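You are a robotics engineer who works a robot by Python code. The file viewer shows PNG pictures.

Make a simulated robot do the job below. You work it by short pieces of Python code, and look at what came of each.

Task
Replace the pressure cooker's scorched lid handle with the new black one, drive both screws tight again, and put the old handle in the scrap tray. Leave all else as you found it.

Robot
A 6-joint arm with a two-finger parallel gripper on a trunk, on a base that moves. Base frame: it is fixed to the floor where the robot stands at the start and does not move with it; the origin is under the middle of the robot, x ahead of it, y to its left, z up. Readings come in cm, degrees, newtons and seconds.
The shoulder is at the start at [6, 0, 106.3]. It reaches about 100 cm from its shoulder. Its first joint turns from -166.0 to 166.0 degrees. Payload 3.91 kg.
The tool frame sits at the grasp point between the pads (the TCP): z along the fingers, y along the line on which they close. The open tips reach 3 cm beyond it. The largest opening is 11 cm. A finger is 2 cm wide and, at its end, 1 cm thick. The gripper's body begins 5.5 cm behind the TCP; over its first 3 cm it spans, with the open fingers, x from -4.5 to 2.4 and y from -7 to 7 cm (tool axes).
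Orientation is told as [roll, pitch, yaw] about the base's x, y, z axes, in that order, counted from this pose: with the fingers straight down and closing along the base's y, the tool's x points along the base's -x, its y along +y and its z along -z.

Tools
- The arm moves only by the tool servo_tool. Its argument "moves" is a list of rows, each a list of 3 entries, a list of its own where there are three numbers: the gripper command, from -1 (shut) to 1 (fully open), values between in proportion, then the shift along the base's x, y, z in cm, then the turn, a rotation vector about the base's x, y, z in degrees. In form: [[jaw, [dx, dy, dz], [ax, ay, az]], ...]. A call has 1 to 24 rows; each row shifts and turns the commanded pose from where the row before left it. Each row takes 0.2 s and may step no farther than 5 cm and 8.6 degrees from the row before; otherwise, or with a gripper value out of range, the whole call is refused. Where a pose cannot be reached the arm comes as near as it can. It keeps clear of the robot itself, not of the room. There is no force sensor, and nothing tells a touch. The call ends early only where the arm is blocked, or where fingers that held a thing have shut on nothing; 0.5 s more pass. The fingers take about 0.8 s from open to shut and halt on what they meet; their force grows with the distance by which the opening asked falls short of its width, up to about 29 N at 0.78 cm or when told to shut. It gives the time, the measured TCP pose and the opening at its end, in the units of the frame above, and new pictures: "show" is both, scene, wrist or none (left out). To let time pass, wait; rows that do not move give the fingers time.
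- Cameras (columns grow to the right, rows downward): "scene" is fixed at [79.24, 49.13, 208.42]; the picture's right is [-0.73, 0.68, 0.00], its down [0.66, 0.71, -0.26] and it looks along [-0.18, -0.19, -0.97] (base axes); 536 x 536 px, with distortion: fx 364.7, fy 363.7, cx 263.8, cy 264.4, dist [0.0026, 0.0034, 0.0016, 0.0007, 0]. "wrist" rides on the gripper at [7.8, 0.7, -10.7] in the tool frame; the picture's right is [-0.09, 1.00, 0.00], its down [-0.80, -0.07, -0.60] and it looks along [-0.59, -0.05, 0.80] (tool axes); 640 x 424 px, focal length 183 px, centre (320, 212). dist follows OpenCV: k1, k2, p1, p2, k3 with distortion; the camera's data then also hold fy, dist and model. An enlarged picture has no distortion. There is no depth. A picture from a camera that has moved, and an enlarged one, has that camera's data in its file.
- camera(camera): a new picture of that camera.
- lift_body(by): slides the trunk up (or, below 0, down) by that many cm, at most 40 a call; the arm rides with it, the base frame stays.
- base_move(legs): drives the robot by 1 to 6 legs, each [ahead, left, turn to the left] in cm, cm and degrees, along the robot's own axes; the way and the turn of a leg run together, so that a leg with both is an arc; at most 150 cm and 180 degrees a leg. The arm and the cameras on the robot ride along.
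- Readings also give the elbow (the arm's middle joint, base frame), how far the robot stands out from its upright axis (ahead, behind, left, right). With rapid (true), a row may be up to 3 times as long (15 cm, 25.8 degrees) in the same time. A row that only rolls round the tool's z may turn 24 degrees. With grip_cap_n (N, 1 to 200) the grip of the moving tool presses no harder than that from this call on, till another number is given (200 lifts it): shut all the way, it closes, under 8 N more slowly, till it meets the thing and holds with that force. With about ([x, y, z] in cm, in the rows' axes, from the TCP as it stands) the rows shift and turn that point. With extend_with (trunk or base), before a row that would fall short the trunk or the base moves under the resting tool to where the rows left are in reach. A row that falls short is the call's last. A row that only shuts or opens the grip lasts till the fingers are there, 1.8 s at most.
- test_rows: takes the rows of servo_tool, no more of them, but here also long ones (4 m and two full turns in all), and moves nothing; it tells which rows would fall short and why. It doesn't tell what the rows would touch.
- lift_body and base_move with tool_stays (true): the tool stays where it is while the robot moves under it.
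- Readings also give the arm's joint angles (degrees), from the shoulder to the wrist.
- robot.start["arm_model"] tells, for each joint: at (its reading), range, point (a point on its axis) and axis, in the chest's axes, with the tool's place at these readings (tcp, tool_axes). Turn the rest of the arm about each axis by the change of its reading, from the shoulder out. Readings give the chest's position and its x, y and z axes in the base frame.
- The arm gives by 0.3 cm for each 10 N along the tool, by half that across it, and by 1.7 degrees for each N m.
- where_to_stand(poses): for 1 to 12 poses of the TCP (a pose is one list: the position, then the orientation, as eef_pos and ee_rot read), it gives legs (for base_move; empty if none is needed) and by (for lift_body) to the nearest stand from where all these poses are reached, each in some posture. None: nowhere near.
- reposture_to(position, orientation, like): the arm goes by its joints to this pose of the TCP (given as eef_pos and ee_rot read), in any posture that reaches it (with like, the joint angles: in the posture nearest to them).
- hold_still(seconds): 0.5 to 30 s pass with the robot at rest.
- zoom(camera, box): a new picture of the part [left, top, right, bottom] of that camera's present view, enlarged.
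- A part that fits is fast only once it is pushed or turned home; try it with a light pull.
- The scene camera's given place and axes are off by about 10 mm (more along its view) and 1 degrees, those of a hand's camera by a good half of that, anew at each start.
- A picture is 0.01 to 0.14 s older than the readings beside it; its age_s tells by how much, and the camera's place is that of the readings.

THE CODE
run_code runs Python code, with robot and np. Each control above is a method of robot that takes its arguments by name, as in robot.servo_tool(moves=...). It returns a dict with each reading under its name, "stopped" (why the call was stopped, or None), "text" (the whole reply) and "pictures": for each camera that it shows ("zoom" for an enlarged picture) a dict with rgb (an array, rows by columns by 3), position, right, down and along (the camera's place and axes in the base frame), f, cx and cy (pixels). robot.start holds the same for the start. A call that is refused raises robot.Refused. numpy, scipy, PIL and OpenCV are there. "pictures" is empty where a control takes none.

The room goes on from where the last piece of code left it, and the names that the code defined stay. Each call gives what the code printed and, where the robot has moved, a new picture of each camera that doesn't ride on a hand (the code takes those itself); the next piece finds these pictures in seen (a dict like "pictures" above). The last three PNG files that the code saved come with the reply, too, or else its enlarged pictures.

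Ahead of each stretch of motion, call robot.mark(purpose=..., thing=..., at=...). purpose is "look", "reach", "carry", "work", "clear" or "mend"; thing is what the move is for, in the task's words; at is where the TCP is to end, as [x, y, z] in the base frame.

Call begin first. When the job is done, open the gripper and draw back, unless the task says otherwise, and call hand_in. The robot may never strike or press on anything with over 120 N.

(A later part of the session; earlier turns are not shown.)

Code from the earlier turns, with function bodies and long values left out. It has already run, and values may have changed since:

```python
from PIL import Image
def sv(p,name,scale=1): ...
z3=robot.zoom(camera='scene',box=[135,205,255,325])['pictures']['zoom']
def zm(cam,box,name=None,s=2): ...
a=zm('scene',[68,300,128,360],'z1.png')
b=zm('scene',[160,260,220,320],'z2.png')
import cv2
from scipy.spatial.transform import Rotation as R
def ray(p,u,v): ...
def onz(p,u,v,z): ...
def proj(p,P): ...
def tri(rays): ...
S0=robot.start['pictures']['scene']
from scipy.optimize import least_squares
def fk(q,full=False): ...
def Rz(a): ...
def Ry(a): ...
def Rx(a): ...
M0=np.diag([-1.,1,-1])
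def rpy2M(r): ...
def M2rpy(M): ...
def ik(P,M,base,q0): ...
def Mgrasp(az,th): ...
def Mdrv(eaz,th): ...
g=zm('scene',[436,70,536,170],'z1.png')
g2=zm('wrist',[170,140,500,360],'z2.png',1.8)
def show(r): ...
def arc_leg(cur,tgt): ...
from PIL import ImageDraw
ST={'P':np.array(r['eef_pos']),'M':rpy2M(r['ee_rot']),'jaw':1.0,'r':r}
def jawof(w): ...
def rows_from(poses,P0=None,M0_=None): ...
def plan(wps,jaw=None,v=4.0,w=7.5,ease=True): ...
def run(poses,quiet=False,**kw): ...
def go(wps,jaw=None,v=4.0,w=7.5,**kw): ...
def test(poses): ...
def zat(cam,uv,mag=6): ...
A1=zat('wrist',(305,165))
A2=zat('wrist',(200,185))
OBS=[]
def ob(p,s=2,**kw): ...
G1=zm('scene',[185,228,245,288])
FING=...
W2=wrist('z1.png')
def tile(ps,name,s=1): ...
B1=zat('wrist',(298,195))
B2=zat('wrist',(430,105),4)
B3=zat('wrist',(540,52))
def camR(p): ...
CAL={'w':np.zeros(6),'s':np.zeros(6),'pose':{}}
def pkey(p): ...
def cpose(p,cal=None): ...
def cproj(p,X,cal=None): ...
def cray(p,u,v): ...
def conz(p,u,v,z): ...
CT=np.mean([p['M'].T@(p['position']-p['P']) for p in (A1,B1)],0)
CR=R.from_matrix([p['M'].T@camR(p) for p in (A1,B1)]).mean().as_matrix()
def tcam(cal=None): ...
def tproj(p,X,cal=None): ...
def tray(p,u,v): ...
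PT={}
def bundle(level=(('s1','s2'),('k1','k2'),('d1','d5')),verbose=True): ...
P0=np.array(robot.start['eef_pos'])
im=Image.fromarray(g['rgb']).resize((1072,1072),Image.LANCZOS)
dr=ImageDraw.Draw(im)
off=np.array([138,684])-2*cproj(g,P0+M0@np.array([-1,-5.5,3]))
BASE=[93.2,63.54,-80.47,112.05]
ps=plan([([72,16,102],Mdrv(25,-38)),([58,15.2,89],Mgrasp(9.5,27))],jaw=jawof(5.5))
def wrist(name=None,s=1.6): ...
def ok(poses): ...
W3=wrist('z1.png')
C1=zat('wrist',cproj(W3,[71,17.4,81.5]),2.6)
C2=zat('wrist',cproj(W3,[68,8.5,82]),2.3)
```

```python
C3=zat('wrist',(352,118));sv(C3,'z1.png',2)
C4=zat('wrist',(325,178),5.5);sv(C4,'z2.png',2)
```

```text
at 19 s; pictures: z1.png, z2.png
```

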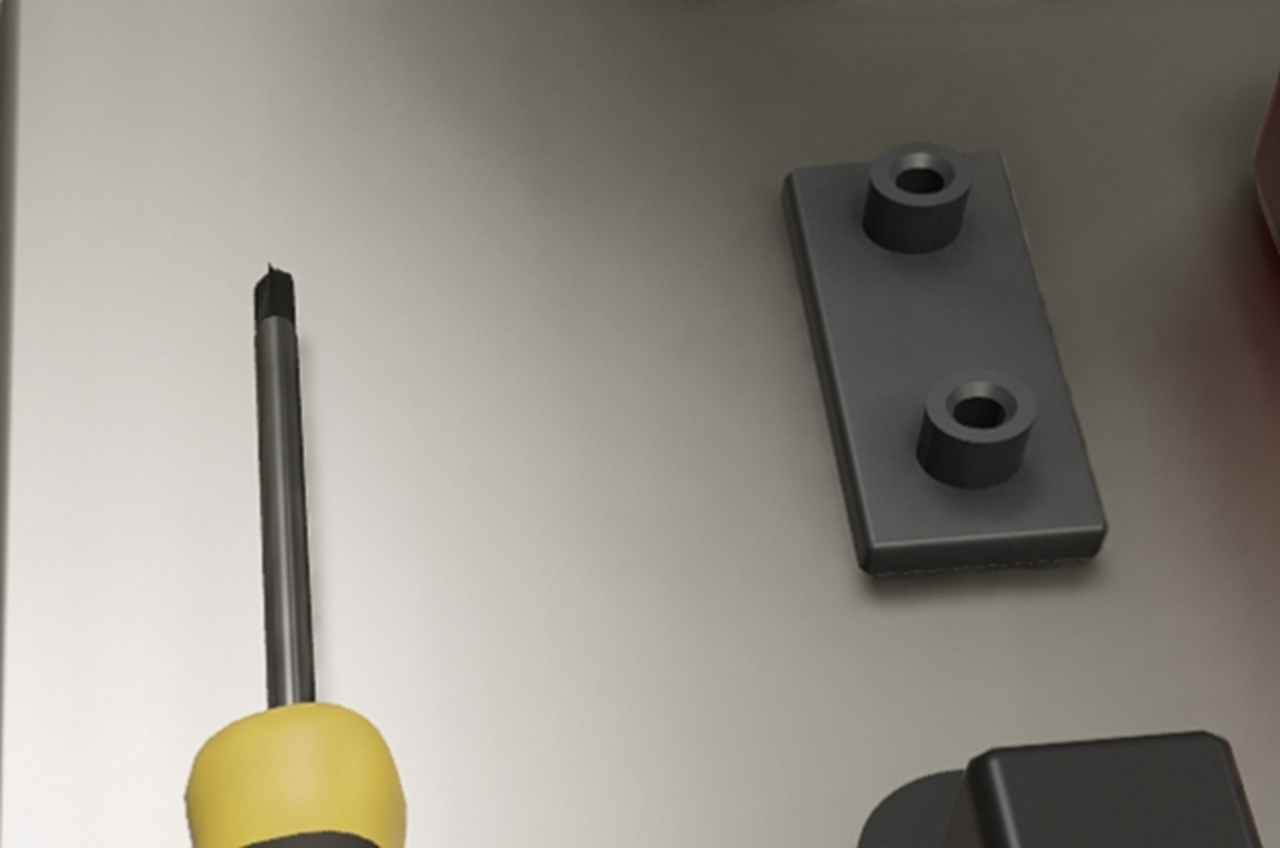

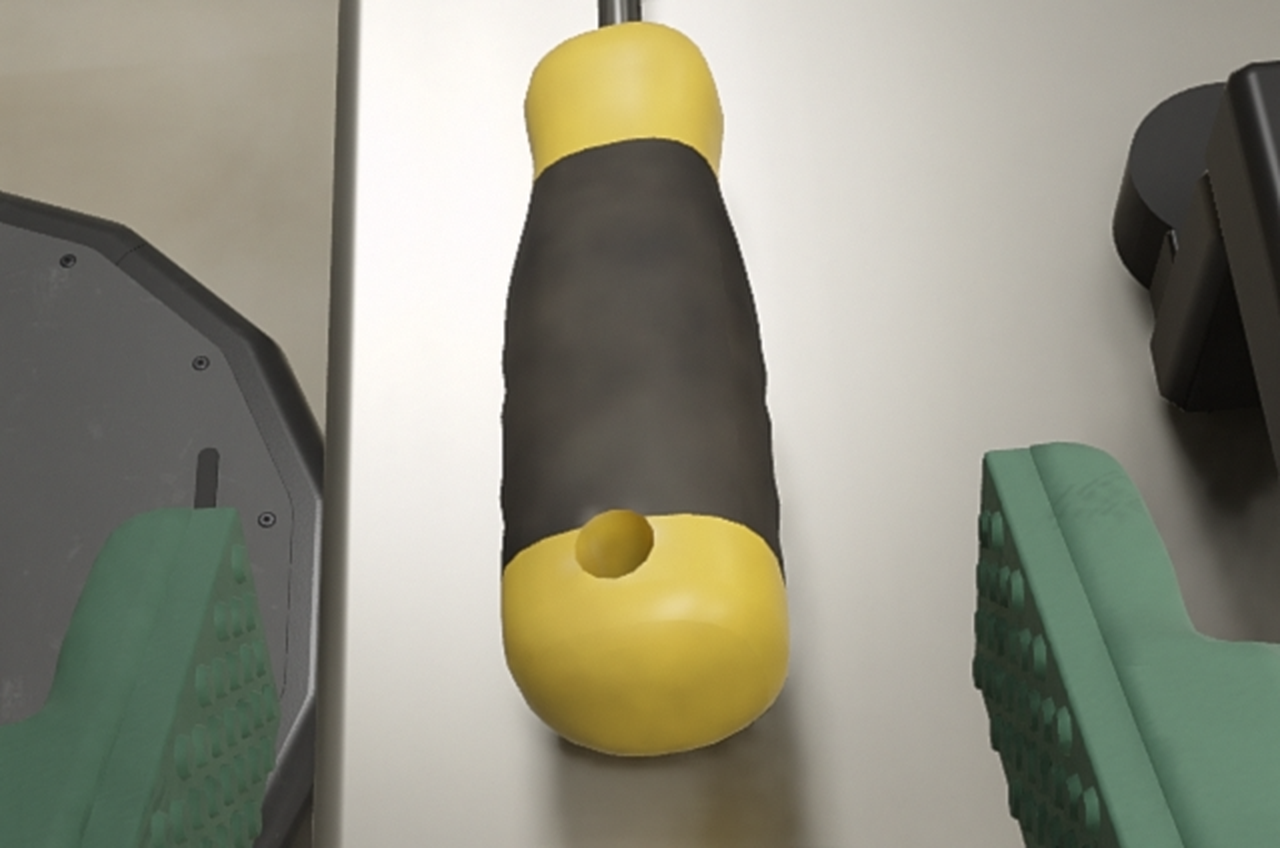

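```python
ob(C3,k1=(980,405),k2=(919,175),tip=(273,272),band=(275.5,332))
ob(C4,hang=(614,543))
FING+= [(C4,(237/2,507/2),(1,-2.76,3)),(C4,(984/2,451/2),(1,2.76,3))]
ob(B1,c1=(710,543),c2=(835,621),root=(284,499));ob(b,c1=(546,343),c2=(432,251));ob(C3,c1=(868,545),c2=(1106,526));ob(A2,c1=(890,386),c2=(985,473),root=(512,238))
bundle()
def plane(p,u1,u2,s=2):
    o,d1=cray(p,u1[0]/s,u1[1]/s);_,d2=cray(p,u2[0]/s,u2[1]/s);n=np.cross(d1,d2);return o,n/np.linalg.norm(n)
pl=[plane(B1,(543,62),(284,499)),plane(b,(622,829),(949,420)),plane(C3,(274,290),(291,700)),plane(A2,(741,34),(512,238))]
def axis_pt(x):
    A=np.array([n[1:] for o,n in pl]);bb=np.array([n@o-n[0]*x for o,n in pl]);s=np.linalg.lstsq(A,bb,rcond=None)[0];return np.r_[x,s],A@s-bb
for x in (63,65,68,73,83.3): print(axis_pt(x))
def zdown(p,uv,X,s=2):
    o,d=cray(p,uv[0]/s,uv[1]/s);t=((X[:2]-o[:2])@d[:2])/(d[:2]@d[:2]);return o+t*d
print('table',zdown(C3,(865,573),PT['c1']),zdown(C3,(1098,556),PT['c2']))
for uv in ((503,590),(788,590),(503,380),(767,380),(648,756)): print(conz(C4,uv[0]/2,uv[1]/2,81.6))
print('butt',conz(G1,826/2,586/2,81.7),'edge',conz(W3,800/1.6,424/1.6,80),conz(z3,1060/2,425/2,80))
```

```text
cost 20.001387129645934 w [-0.14 -0.22  0.27  0.17 -0.05 -0.25] +- [0.04 0.04 0.05 0.12 0.11 0.14] s [ 0.59 -0.16  0.93  0.07 -0.02 -0.48]
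  pose [ 53.    13.61 101.23] [-0.02 -0.01  0.03 -0.   -0.02 -0.04]
  pose [ 94.01  18.51 122.41] [ 0.05  0.02 -0.1   0.05 -0.03  0.02]
  pose [117.21  21.03 130.79] [-0.02 -0.01  0.05 -0.03  0.06  0.02]
band [81.95 19.03 80.5 ] +- [0.06 0.07 0.09] res [0.1, 1.1, 0.9]
c1 [78.4  10.69 80.29] +- [0.06 0.07 0.09] res [0.2, 0.4, 0.4, 0.7]
c2 [78.89  7.68 80.32] +- [0.06 0.07 0.09] res [0.5, 0.6, 0.1, 0.3]
d1 [107.87   9.64 103.85] +- [0.05 0.06 0.08] res [0.1, 0.2, 0.0]
d2 [109.09   9.95 103.85] +- [0.05 0.06 0.09] res [0.4, 0.4, 0.1]
d3 [110.2   10.15 103.84] +- [0.05 0.06 0.09] res [0.3, 0.3, 0.0]
d4 [110.67   9.96 103.85] +- [0.05 0.06 0.09] res [0.2, 0.3, 0.1]
d5 [111.12  10.62 103.85] +- [0.05 0.06 0.09] res [0.3, 0.4, 0.2]
h2 [72.39  9.42 81.14] +- [0.07 0.07 0.11] res [0.3, 0.3, 0.5]
hang [64.73 16.39 82.99] +- [0.06 0.06 0.1 ] res [0.7, 0.6, 0.2]
k1 [80.13  9.44 81.07] +- [0.06 0.07 0.09] res [0.1, 0.7, 0.5, 0.1]
k2 [84.83 10.25 81.07] +- [0.06 0.07 0.09] res [0.6, 0.6, 1.0, 1.0]
red [103.62  15.84 100.83] +- [0.05 0.05 0.08] res [1.2, 1.2, 1.4]
root [73.53 17.59 81.11] +- [0.13 0.06 0.21] res [0.2, 0.2]
s1 [102.01   9.11 100.5 ] +- [0.05 0.06 0.09] res [1.0, 0.3, 0.7]
s2 [114.39  11.26 100.5 ] +- [0.05 0.07 0.09] res [0.5, 0.4]
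tip [83.51 19.28 80.32] +- [0.06 0.07 0.1 ] res [0.9, 0.3, 0.5]
fing [array([-0.83, -1.17]), array([1.87, 2.01]), array([-0.39, -1.53]), array([-0.04,  4.19]), array([ 1.95, -0.86]), array([-2.97, -0.64])]
(array([63.  , 15.79, 82.  ]), array([ 0.04,  0.01, -0.04,  0.  ]))
(array([65.  , 16.13, 81.85]), array([ 0.03,  0.  , -0.04,  0.  ]))
(array([68.  , 16.64, 81.62]), array([ 0.02,  0.  , -0.03,  0.  ]))
(array([73.  , 17.49, 81.23]), array([ 0.01,  0.  , -0.01, -0.  ]))
(array([83.3 , 19.25, 80.44]), array([-0.02, -0.  ,  0.03, -0.01]))
table [78.4  10.66 79.86] [78.89  7.66 79.86]
[64.84 17.78 81.6 ]
[65.16 14.53 81.6 ]
[67.79 18.25 81.6 ]
[68.07 15.06 81.6 ]
[62.9  15.85 81.6 ]
butt [63.35 15.73 81.7 ] edge [59.01 -3.13 80.  ] [55.   18.47 80.  ]
at 19 s; pictures: none, as the robot has not moved
```

```python
TZ=79.87
GP=np.array([66.0,16.28,82.28]);GM=Mgrasp(9.67,22)
run(ok(plan([(GP,GM)],v=2.5,jaw=jawof(5.0))))
W4=wrist('z1.png')
D1=zat('wrist',cproj(W4,[67,16.4,81.6]),2.8);sv(D1,'z2.png',2)
print(D1['M'].T@(axis_pt(66)[0]-D1['P']),D1['M'].T@(PT['tip']-D1['P']))
print(cproj(D1,PT['hang'])*2,cproj(D1,PT['tip'])*2)
```

```text
every row is in reach
t 20.6 pos [65.97, 16.24, 82.19] dp [-0.03 -0.04 -0.09] dr [ 0.18  0.03 -0.21] w 5.2 q [51.4, 85.8, 0.0, 44.5, 37.4, 108.0, 30.2] chest 112.09
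[-0.37 -0.05  0.19] [ 4.94 -0.1  17.21]
[607.79 523.38] [ 611.11 -144.42]
at 21 s; pictures: scene, z1.png, z2.png
```

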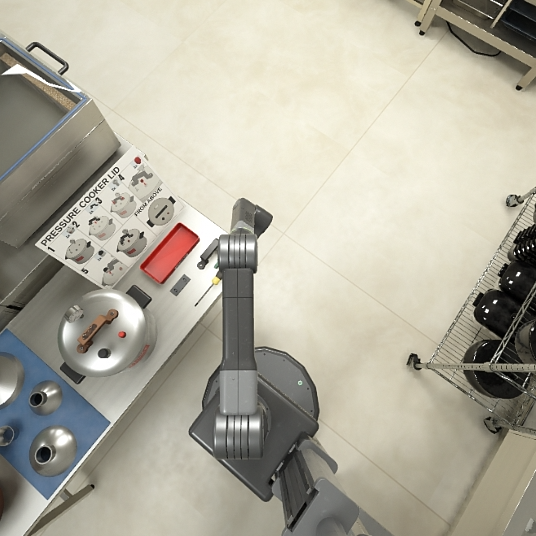

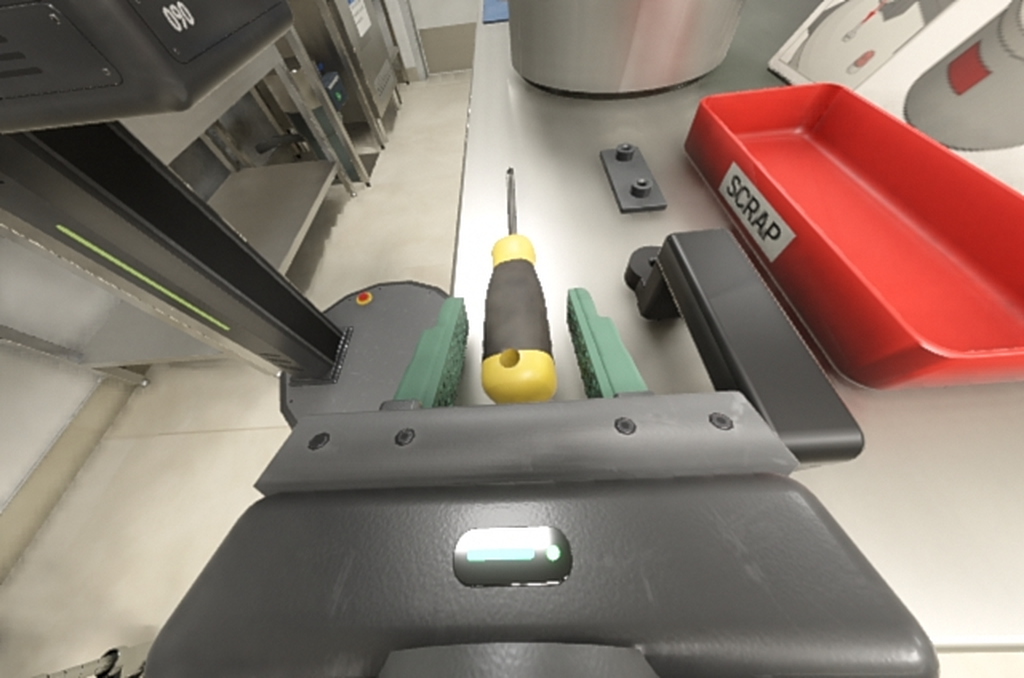

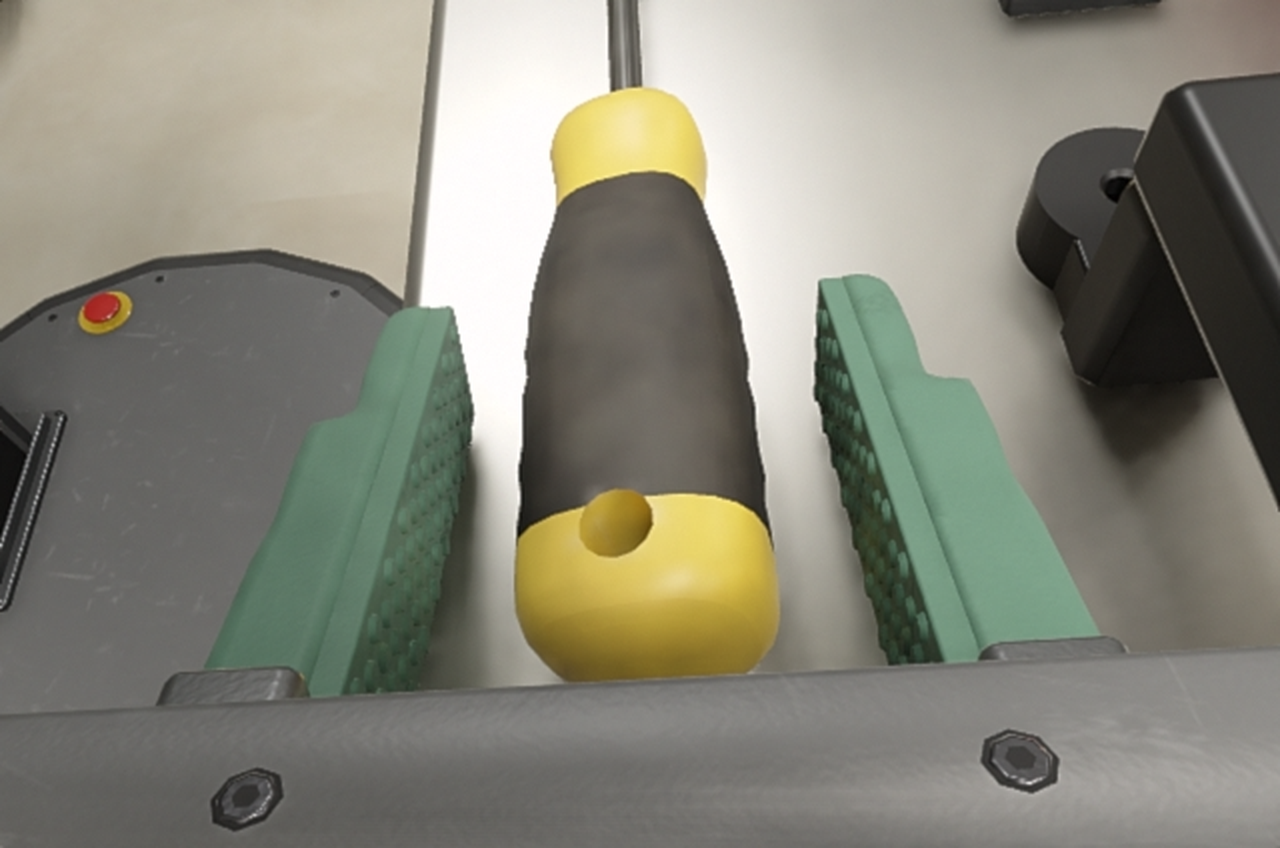

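```python
D2=zat('wrist',(360,115));sv(D2,'z1.png',2)
run([(ST['P'],ST['M'],-1.0)])
D3=zat('wrist',(360,115));sv(D3,'z2.png',2)
D4=zat('wrist',cproj(W4,[67,16.4,81.6]),2.8);sv(D4,'z3.png',2)
```

```text
t 21.7 pos [65.97, 16.22, 82.18] dp [-0.03 -0.06 -0.1 ] dr [ 0.18  0.03 -0.11] w 3.28 q [51.4, 85.8, 0.0, 44.5, 37.4, 108.0, 30.2] chest 112.09
at 22 s; pictures: scene, z1.png, z2.png, z3.png
```

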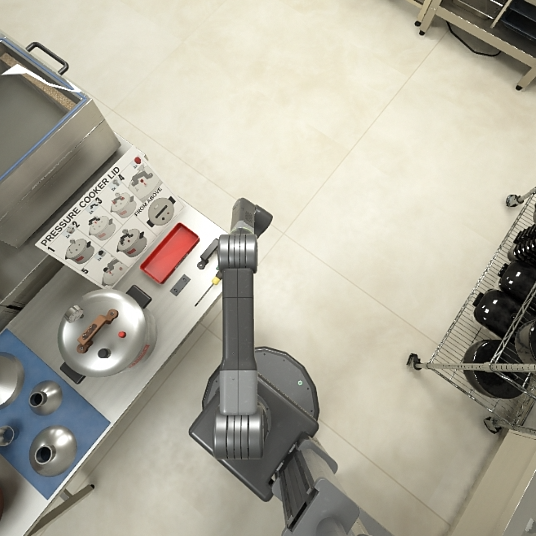

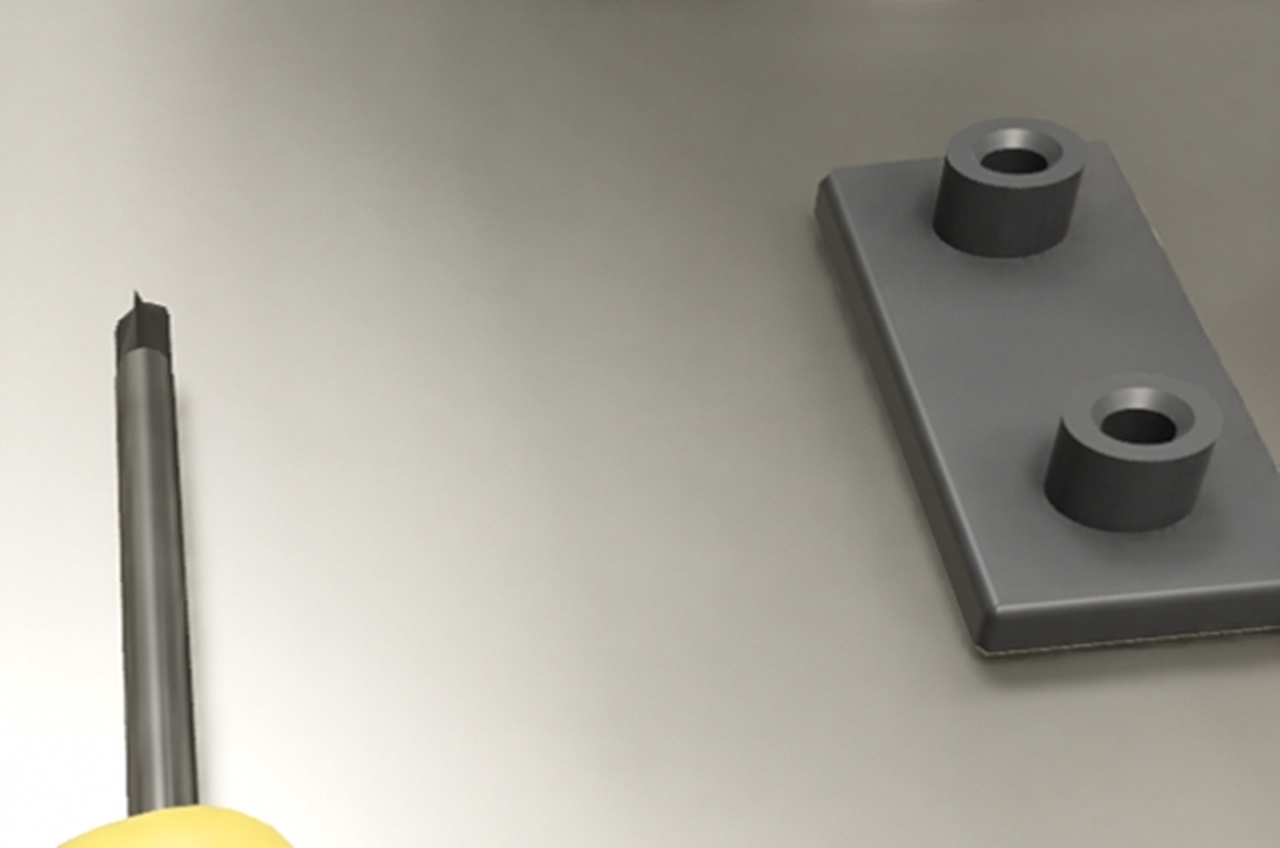

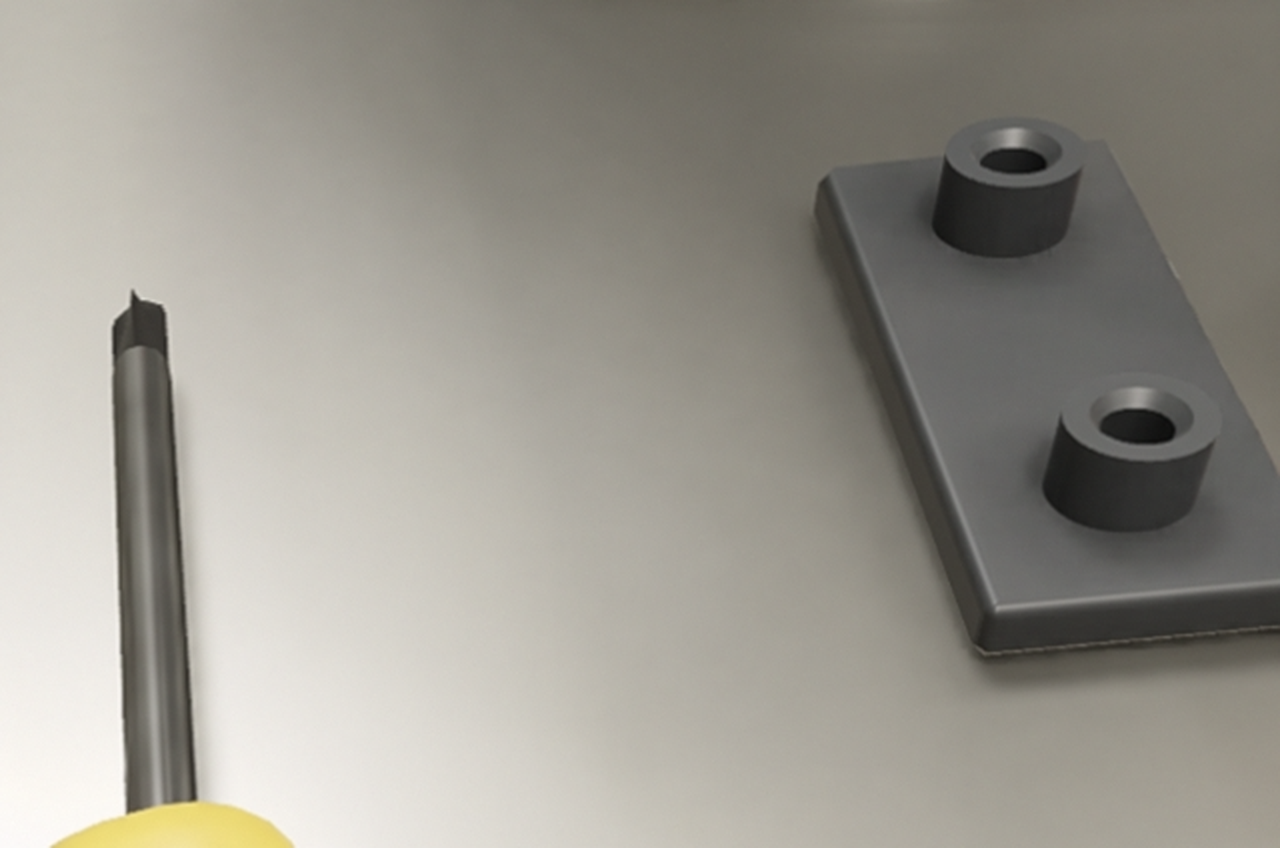

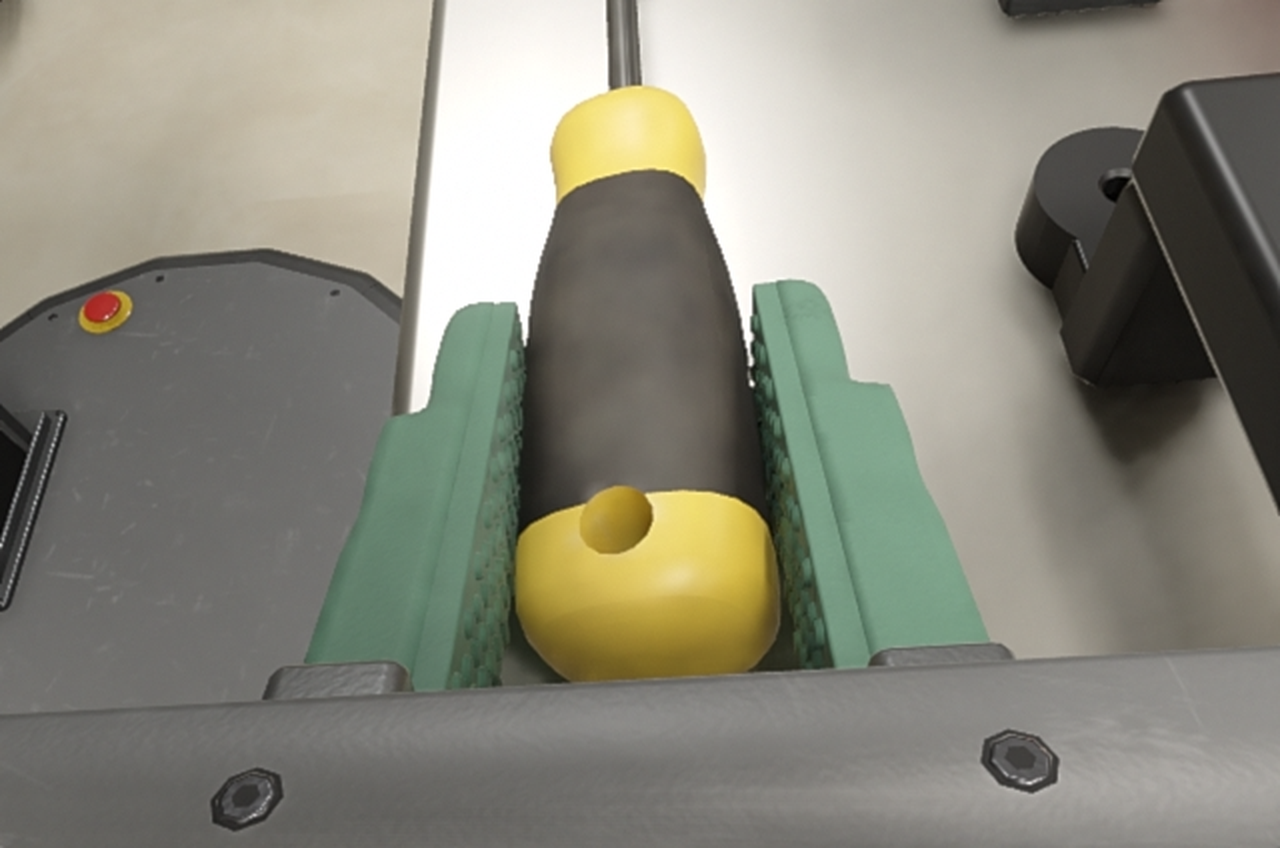

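```python
ob(D2,k1=(1142,416),k2=(1015,151),c1=(994,609),band=(143.5,371))
ob(D1,hang=(616,522))
bundle()
def tpose(p):
    e=CAL['pose'].get(pkey(p),np.zeros(6));o,A=cpose(p);ot,At=tcam()
    M=A@At.T;return o-M@ot,M
Pg,Mg_=tpose(D2)
DR={k:Mg_.T@(PT[k]-Pg) for k in ('tip','band','root','hang')};print(DR,Pg)
def rect(p,C,half=0.8,n=400):
    o,A=cpose(p);gx=np.linspace(-half,half,n);X,Y=np.meshgrid(gx,-gx)
    D=(np.stack([X+C[0],Y+C[1],np.full_like(X,C[2])],-1)-o)@A
    u=p['cx']+p['f']*D[...,0]/D[...,2]-.5;v=p['cy']+p['f']*D[...,1]/D[...,2]-.5
    im=cv2.remap(p['rgb'],u.astype('f4'),v.astype('f4'),cv2.INTER_CUBIC)
    for an in range(0,360,10):
        dd=np.array([np.cos(np.radians(an)),-np.sin(np.radians(an))]);r0=n*(.40 if an%30==0 else .45)
        cv2.line(im,tuple(int(x) for x in n/2+dd*r0),tuple(int(x) for x in n/2+dd*n*.49),(0,255,0),1)
    cv2.circle(im,(n//2,n//2),2,(255,0,0),-1)
    return im
Image.fromarray(np.vstack([np.hstack([rect(p,PT['s1']) for p in (a,A1,B2)]),np.hstack([rect(p,PT['s2']) for p in (a,A1,A1)])])).save('z1.png')
```

```text
cost 22.24717622179882 w [-0.15 -0.23  0.27  0.13  0.   -0.25] +- [0.03 0.04 0.05 0.11 0.09 0.13] s [ 0.64 -0.04  0.97  0.14 -0.07 -0.46]
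  pose [ 53.    13.61 101.23] [-0.01 -0.04  0.03 -0.01 -0.01 -0.06]
  pose [59.13 14.43 93.42] [-0.02  0.04  0.   -0.01 -0.01  0.04]
  pose [ 94.01  18.51 122.41] [ 0.05  0.01 -0.11  0.04 -0.04  0.01]
  pose [117.21  21.03 130.79] [-0.02 -0.01  0.05 -0.04  0.06  0.01]
band [81.96 18.97 80.48] +- [0.06 0.05 0.07] res [0.3, 1.3, 0.7, 0.3]
c1 [78.4  10.62 80.27] +- [0.05 0.05 0.07] res [0.3, 0.4, 0.8, 0.4, 0.6]
c2 [78.9   7.63 80.3 ] +- [0.06 0.06 0.07] res [0.5, 0.6, 0.1, 0.4]
d1 [107.88   9.62 103.85] +- [0.05 0.06 0.08] res [0.1, 0.2, 0.0]
d2 [109.1    9.93 103.86] +- [0.05 0.06 0.08] res [0.4, 0.4, 0.1]
d3 [110.21  10.13 103.85] +- [0.05 0.06 0.09] res [0.3, 0.3, 0.0]
d4 [110.67   9.95 103.86] +- [0.05 0.06 0.09] res [0.2, 0.3, 0.1]
d5 [111.13  10.61 103.85] +- [0.05 0.06 0.08] res [0.3, 0.4, 0.2]
h2 [72.4   9.37 81.13] +- [0.06 0.06 0.1 ] res [0.3, 0.3, 0.5]
hang [64.74 16.35 82.98] +- [0.06 0.05 0.08] res [0.7, 0.3, 0.4, 0.2]
k1 [80.14  9.39 81.05] +- [0.05 0.05 0.07] res [0.1, 0.6, 0.5, 0.2, 0.3]
k2 [84.84 10.21 81.06] +- [0.05 0.06 0.07] res [0.5, 0.7, 1.2, 0.6, 0.5]
red [103.63  15.82 100.82] +- [0.05 0.05 0.08] res [1.2, 1.2, 1.4]
root [73.54 17.53 81.09] +- [0.13 0.05 0.2 ] res [0.2, 0.2]
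s1 [102.01   9.09 100.5 ] +- [0.05 0.05 0.08] res [0.9, 0.2, 0.7]
s2 [114.39  11.24 100.5 ] +- [0.05 0.07 0.09] res [0.5, 0.4]
tip [83.52 19.22 80.3 ] +- [0.06 0.06 0.07] res [0.9, 0.3, 0.5]
fing [array([-0.86, -1.24]), array([1.82, 1.92]), array([-0.37, -1.54]), array([-0.13,  4.09]), array([ 2.02, -0.92]), array([-2.88, -0.67])]
{'tip': array([ 4.97, -0.03, 17.25]), 'band': array([ 4.55, -0.03, 15.71]), 'root': array([1.92, 0.  , 7.56]), 'hang': array([ 0.36, -0.28, -1.38])} [65.91 16.27 82.13]
at 22 s; pictures: z1.png
```

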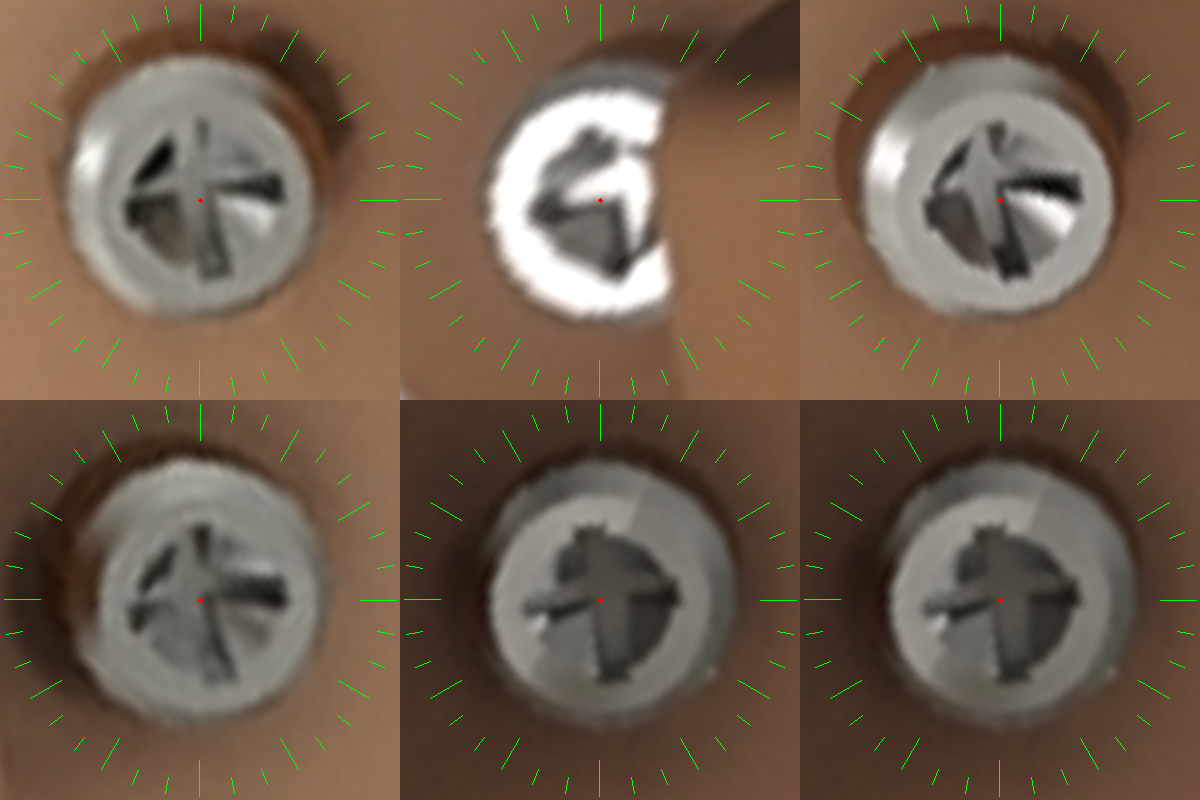

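```python
TIP=DR['tip'].copy();AX=np.array([np.sin(np.radians(17.4)),0,np.cos(np.radians(17.4))]);TH=17.4
def Md(e): return Mdrv(e,TH)
def tp(X,e): M=Md(e);return (np.array(X,float)-M@TIP,M)
S1=PT['s1']+[.02,0,0];S2=PT['s2']+[.02,-.02,0]
for S in (S1,S2):
    q=[-15,30,80,-20,80,120]
    for e in (-60,-40,-4,86,176,266,280):
        q,_=ik(*tp(S,e),BASE,q);print(e,q)
end=tp(S1+[0,0,1.2],-4)
ps=plan([([67.5,16.4,91],Mgrasp(9.67,28)),([82,14.5,115],Mdrv(6,-42)),end])
for p,m,j in ps: print(p+m@TIP,end=' ')
robot.mark(purpose='carry',thing='screwdriver to the first screw',at=[float(x) for x in end[0]])
run(ok(ps))
def scene_at(X,mag=6):
    S0['cam']='scene';return zat('scene',cproj(S0,X),mag)
def tipview(name='z1.png',name2='z2.png',X=None):
    p=zat('wrist',(319,108));sv(p,name,2)
    X=p['P']+p['M']@TIP if X is None else X
    s=scene_at(X,9)
    if name2: sv(s,name2,2)
    return p,s
E1,E1s=tipview()
W5=wrist('z3.png')
Xt=E1['P']+E1['M']@TIP
print('tip',Xt,'pred tip px',tproj(E1,TIP)*2,'screw px',cproj(E1,S1)*2,'scene tip',cproj(E1s,Xt)*2,'scene screw',cproj(E1s,S1)*2)
```

```text
-60 [ -8.96  35.09  67.05  -3.51  94.9  168.72]
-40 [-11.15  33.88  69.9   -8.5   91.46 151.6 ]
-4 [-14.06  30.01  77.2  -15.63  81.36 121.12]
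86 [-10.56  19.75  90.42  -8.75  54.15  28.23]
176 [  0.36  25.58  77.52  17.6   73.54 -81.37]
266 [  -4.96   35.15   65.28    5.4    96.06 -161.72]
280 [  -6.6    35.44   65.5     1.77   96.33 -173.93]
-60 [-21.46  37.37  62.69   0.22  97.33 180.99]
-40 [-23.72  36.75  64.67  -5.04  95.25 163.53]
-4 [-27.12  33.64  71.18 -13.22  86.8  132.74]
86 [-26.26  22.49  87.63 -13.28  57.04  45.76]
176 [-14.78  25.48  77.92  16.31  68.93 -66.58]
266 [ -17.64   36.34   62.76    8.87   95.82 -149.08]
280 [ -19.16   37.07   62.2     5.47   97.21 -161.4 ]
[83.7  19.34 81.56] [84.06 19.38 83.95] [84.73 19.38 86.99] [85.71 19.16 90.02] [87.14 18.82 93.35] [88.89 18.4  96.72] [90.86 17.9  99.87] [ 92.93  17.35 102.56] [ 95.    16.77 104.51] [ 96.95  16.18 105.47] [ 98.04  15.46 104.69] [ 98.88  14.66 103.87] [ 99.58  13.81 103.17] [100.16  12.92 102.6 ] [100.65  12.   102.16] [101.09  11.07 101.87] [101.53  10.12 101.72] [101.86   9.42 101.69] [102.03   9.09 101.7 ] every row is in reach
t 26.0 pos [102.44, 8.95, 119.76] dp [-0.01 -0.09  0.11] dr [-0.57  0.04 -0.12] w 3.28 q [-14.1, 29.0, 0.0, 76.4, -15.7, 82.7, 120.8] chest 112.09
tip [102.01   8.83 101.82] pred tip px [635.92 391.02] screw px [626.5  317.69] scene tip [540.71 537.83] scene screw [581.98 561.04]
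at 26 s; pictures: scene, z1.png, z2.png, z3.png
```

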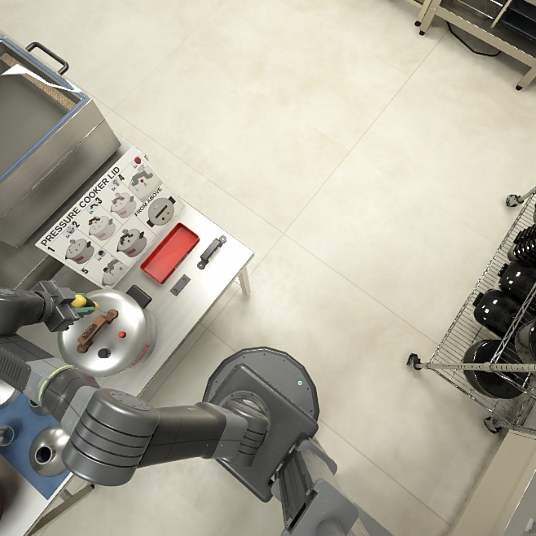

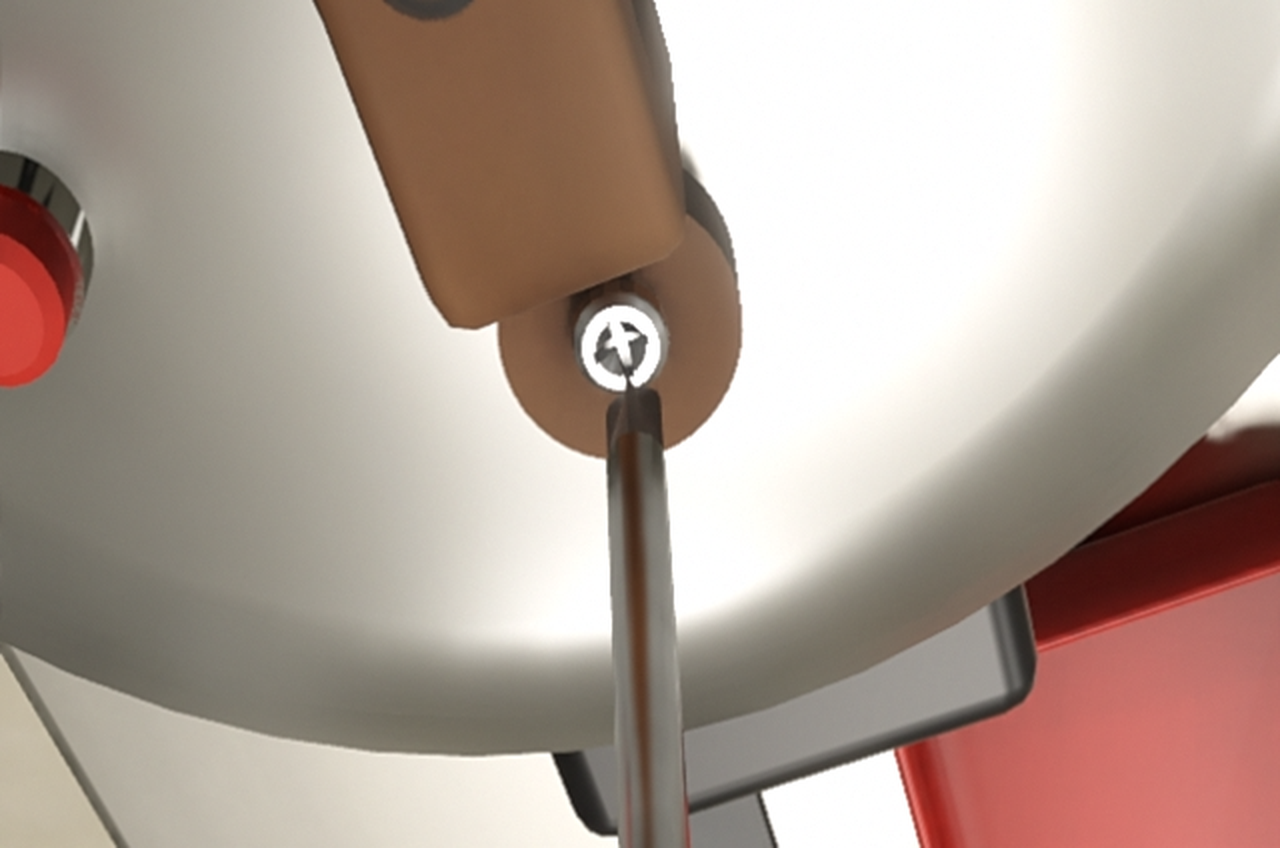

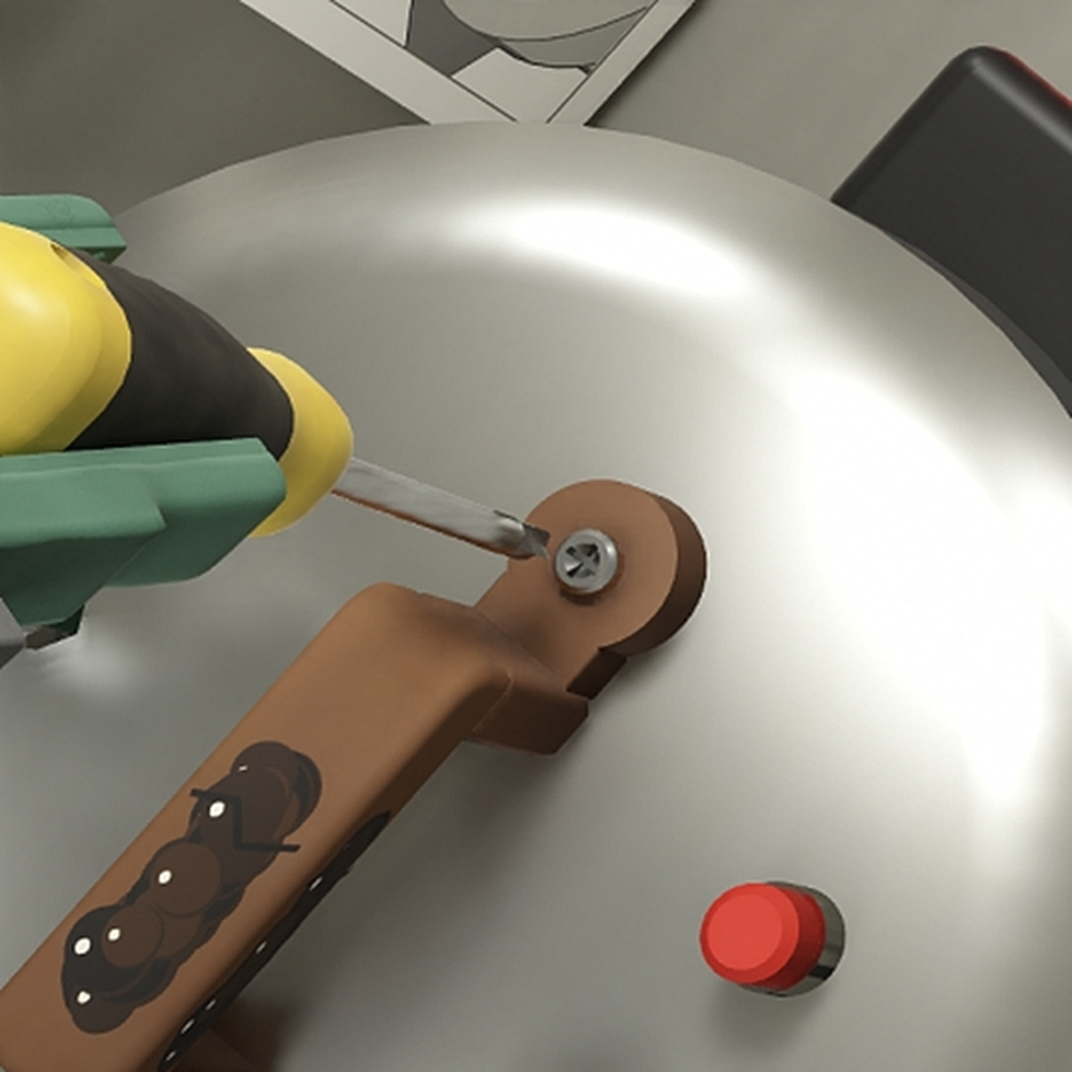

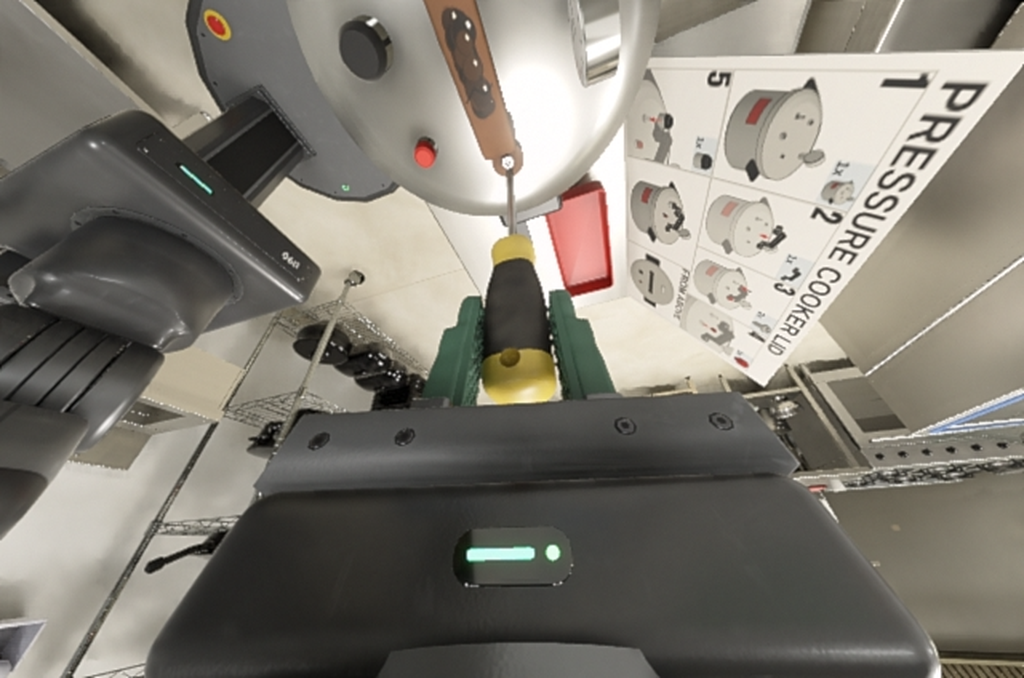

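```python
def crop(p,uv,h=40,k=8,marks=()):
    u0,v0=int(round(uv[0]-h)),int(round(uv[1]-h))
    im=Image.fromarray(p['rgb']).crop((u0,v0,u0+2*h,v0+2*h)).resize((2*h*k,2*h*k),Image.BICUBIC);d=ImageDraw.Draw(im)
    for u in range((u0//10+1)*10,u0+2*h,10): d.line([((u-u0)*k,0),((u-u0)*k,10)],fill='lime');d.text(((u-u0)*k+2,10),str(u),fill='lime')
    for v in range((v0//10+1)*10,v0+2*h,10): d.line([(0,(v-v0)*k),(10,(v-v0)*k)],fill='lime');d.text((12,(v-v0)*k-5),str(v),fill='lime')
    for m,col in marks:
        m=(np.atleast_2d(m)-[u0,v0])*k
        for x,y in m: d.ellipse([x-1.2,y-1.2,x+1.2,y+1.2],fill=col)
    print('crop origin',u0,v0,'k',k)
    return im
def row(ims,name):
    W=sum(i.width for i in ims);o=Image.new('RGB',(W,max(i.height for i in ims)));x=0
    for i in ims:o.paste(i,(x,0));x+=i.width
    o.save(name)
def circ(C,r,n=24): return [np.array(C)+r*np.array([np.cos(t),np.sin(t),0]) for t in np.linspace(0,2*np.pi,n,endpoint=False)]
def reltip(pw,uv_s,S,ps_,uv_t,uv_tw=None):
    o,d=cray(pw,*uv_s);o2=S-d*((S-o)@d)
    _,dt=cray(pw,*(tproj(pw,TIP) if uv_tw is None else uv_tw))
    X,res=tri([(o2,dt),cray(ps_,*uv_t)])
    print('tip-screw',X-S,res,'range',np.linalg.norm(X-o2).round(2),'nominal',np.linalg.norm(TIP-tcam()[0]).round(2),'tip - cmd',X-(pw['Pc']+pw['Mc']@TIP),'tip - read',X-(pw['P']+pw['M']@TIP))
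    return X
X=reltip(E1,(621.5/2,347/2),S1,E1s,(543/2,546/2))
def model(p,X): return [([cproj(p,x) for x in circ(X+[0,0,1.6],.3)],'cyan'),([cproj(p,x) for x in circ(X+[0,0,.35],.3)],'yellow'),(cproj(p,X),'red')]
row([crop(E1,(315,190),marks=[(tproj(E1,TIP),'red'),(tproj(E1,DR['band']),'cyan')]),crop(E1s,(272,272),marks=model(E1s,X)+[(cproj(E1s,S1),'red')])],'z1.png')
E2=zat('wrist',(285,62),4);sv(E2,'z2.png',2)
for k in ('red','d1','d5','s1'): print(k,cproj(E2,PT[k])*2)
row([crop(B1,(262,48)),crop(b,(322,400))],'z3.png')
```

```text
tip-screw [ 0.05 -0.15  1.26] [0.009, 0.009] range 27.79 nominal 27.76 tip - cmd [ 0.05 -0.15  0.06] tip - read [ 0.07  0.12 -0.06]
crop origin 275 150 k 8
crop origin 232 232 k 8
red [481.02 698.98]
d1 [791.18 339.22]
d5 [632.85 -33.67]
s1 [903.3  722.87]
crop origin 222 8 k 8
crop origin 282 360 k 8
at 26 s; pictures: z1.png, z2.png, z3.png
```

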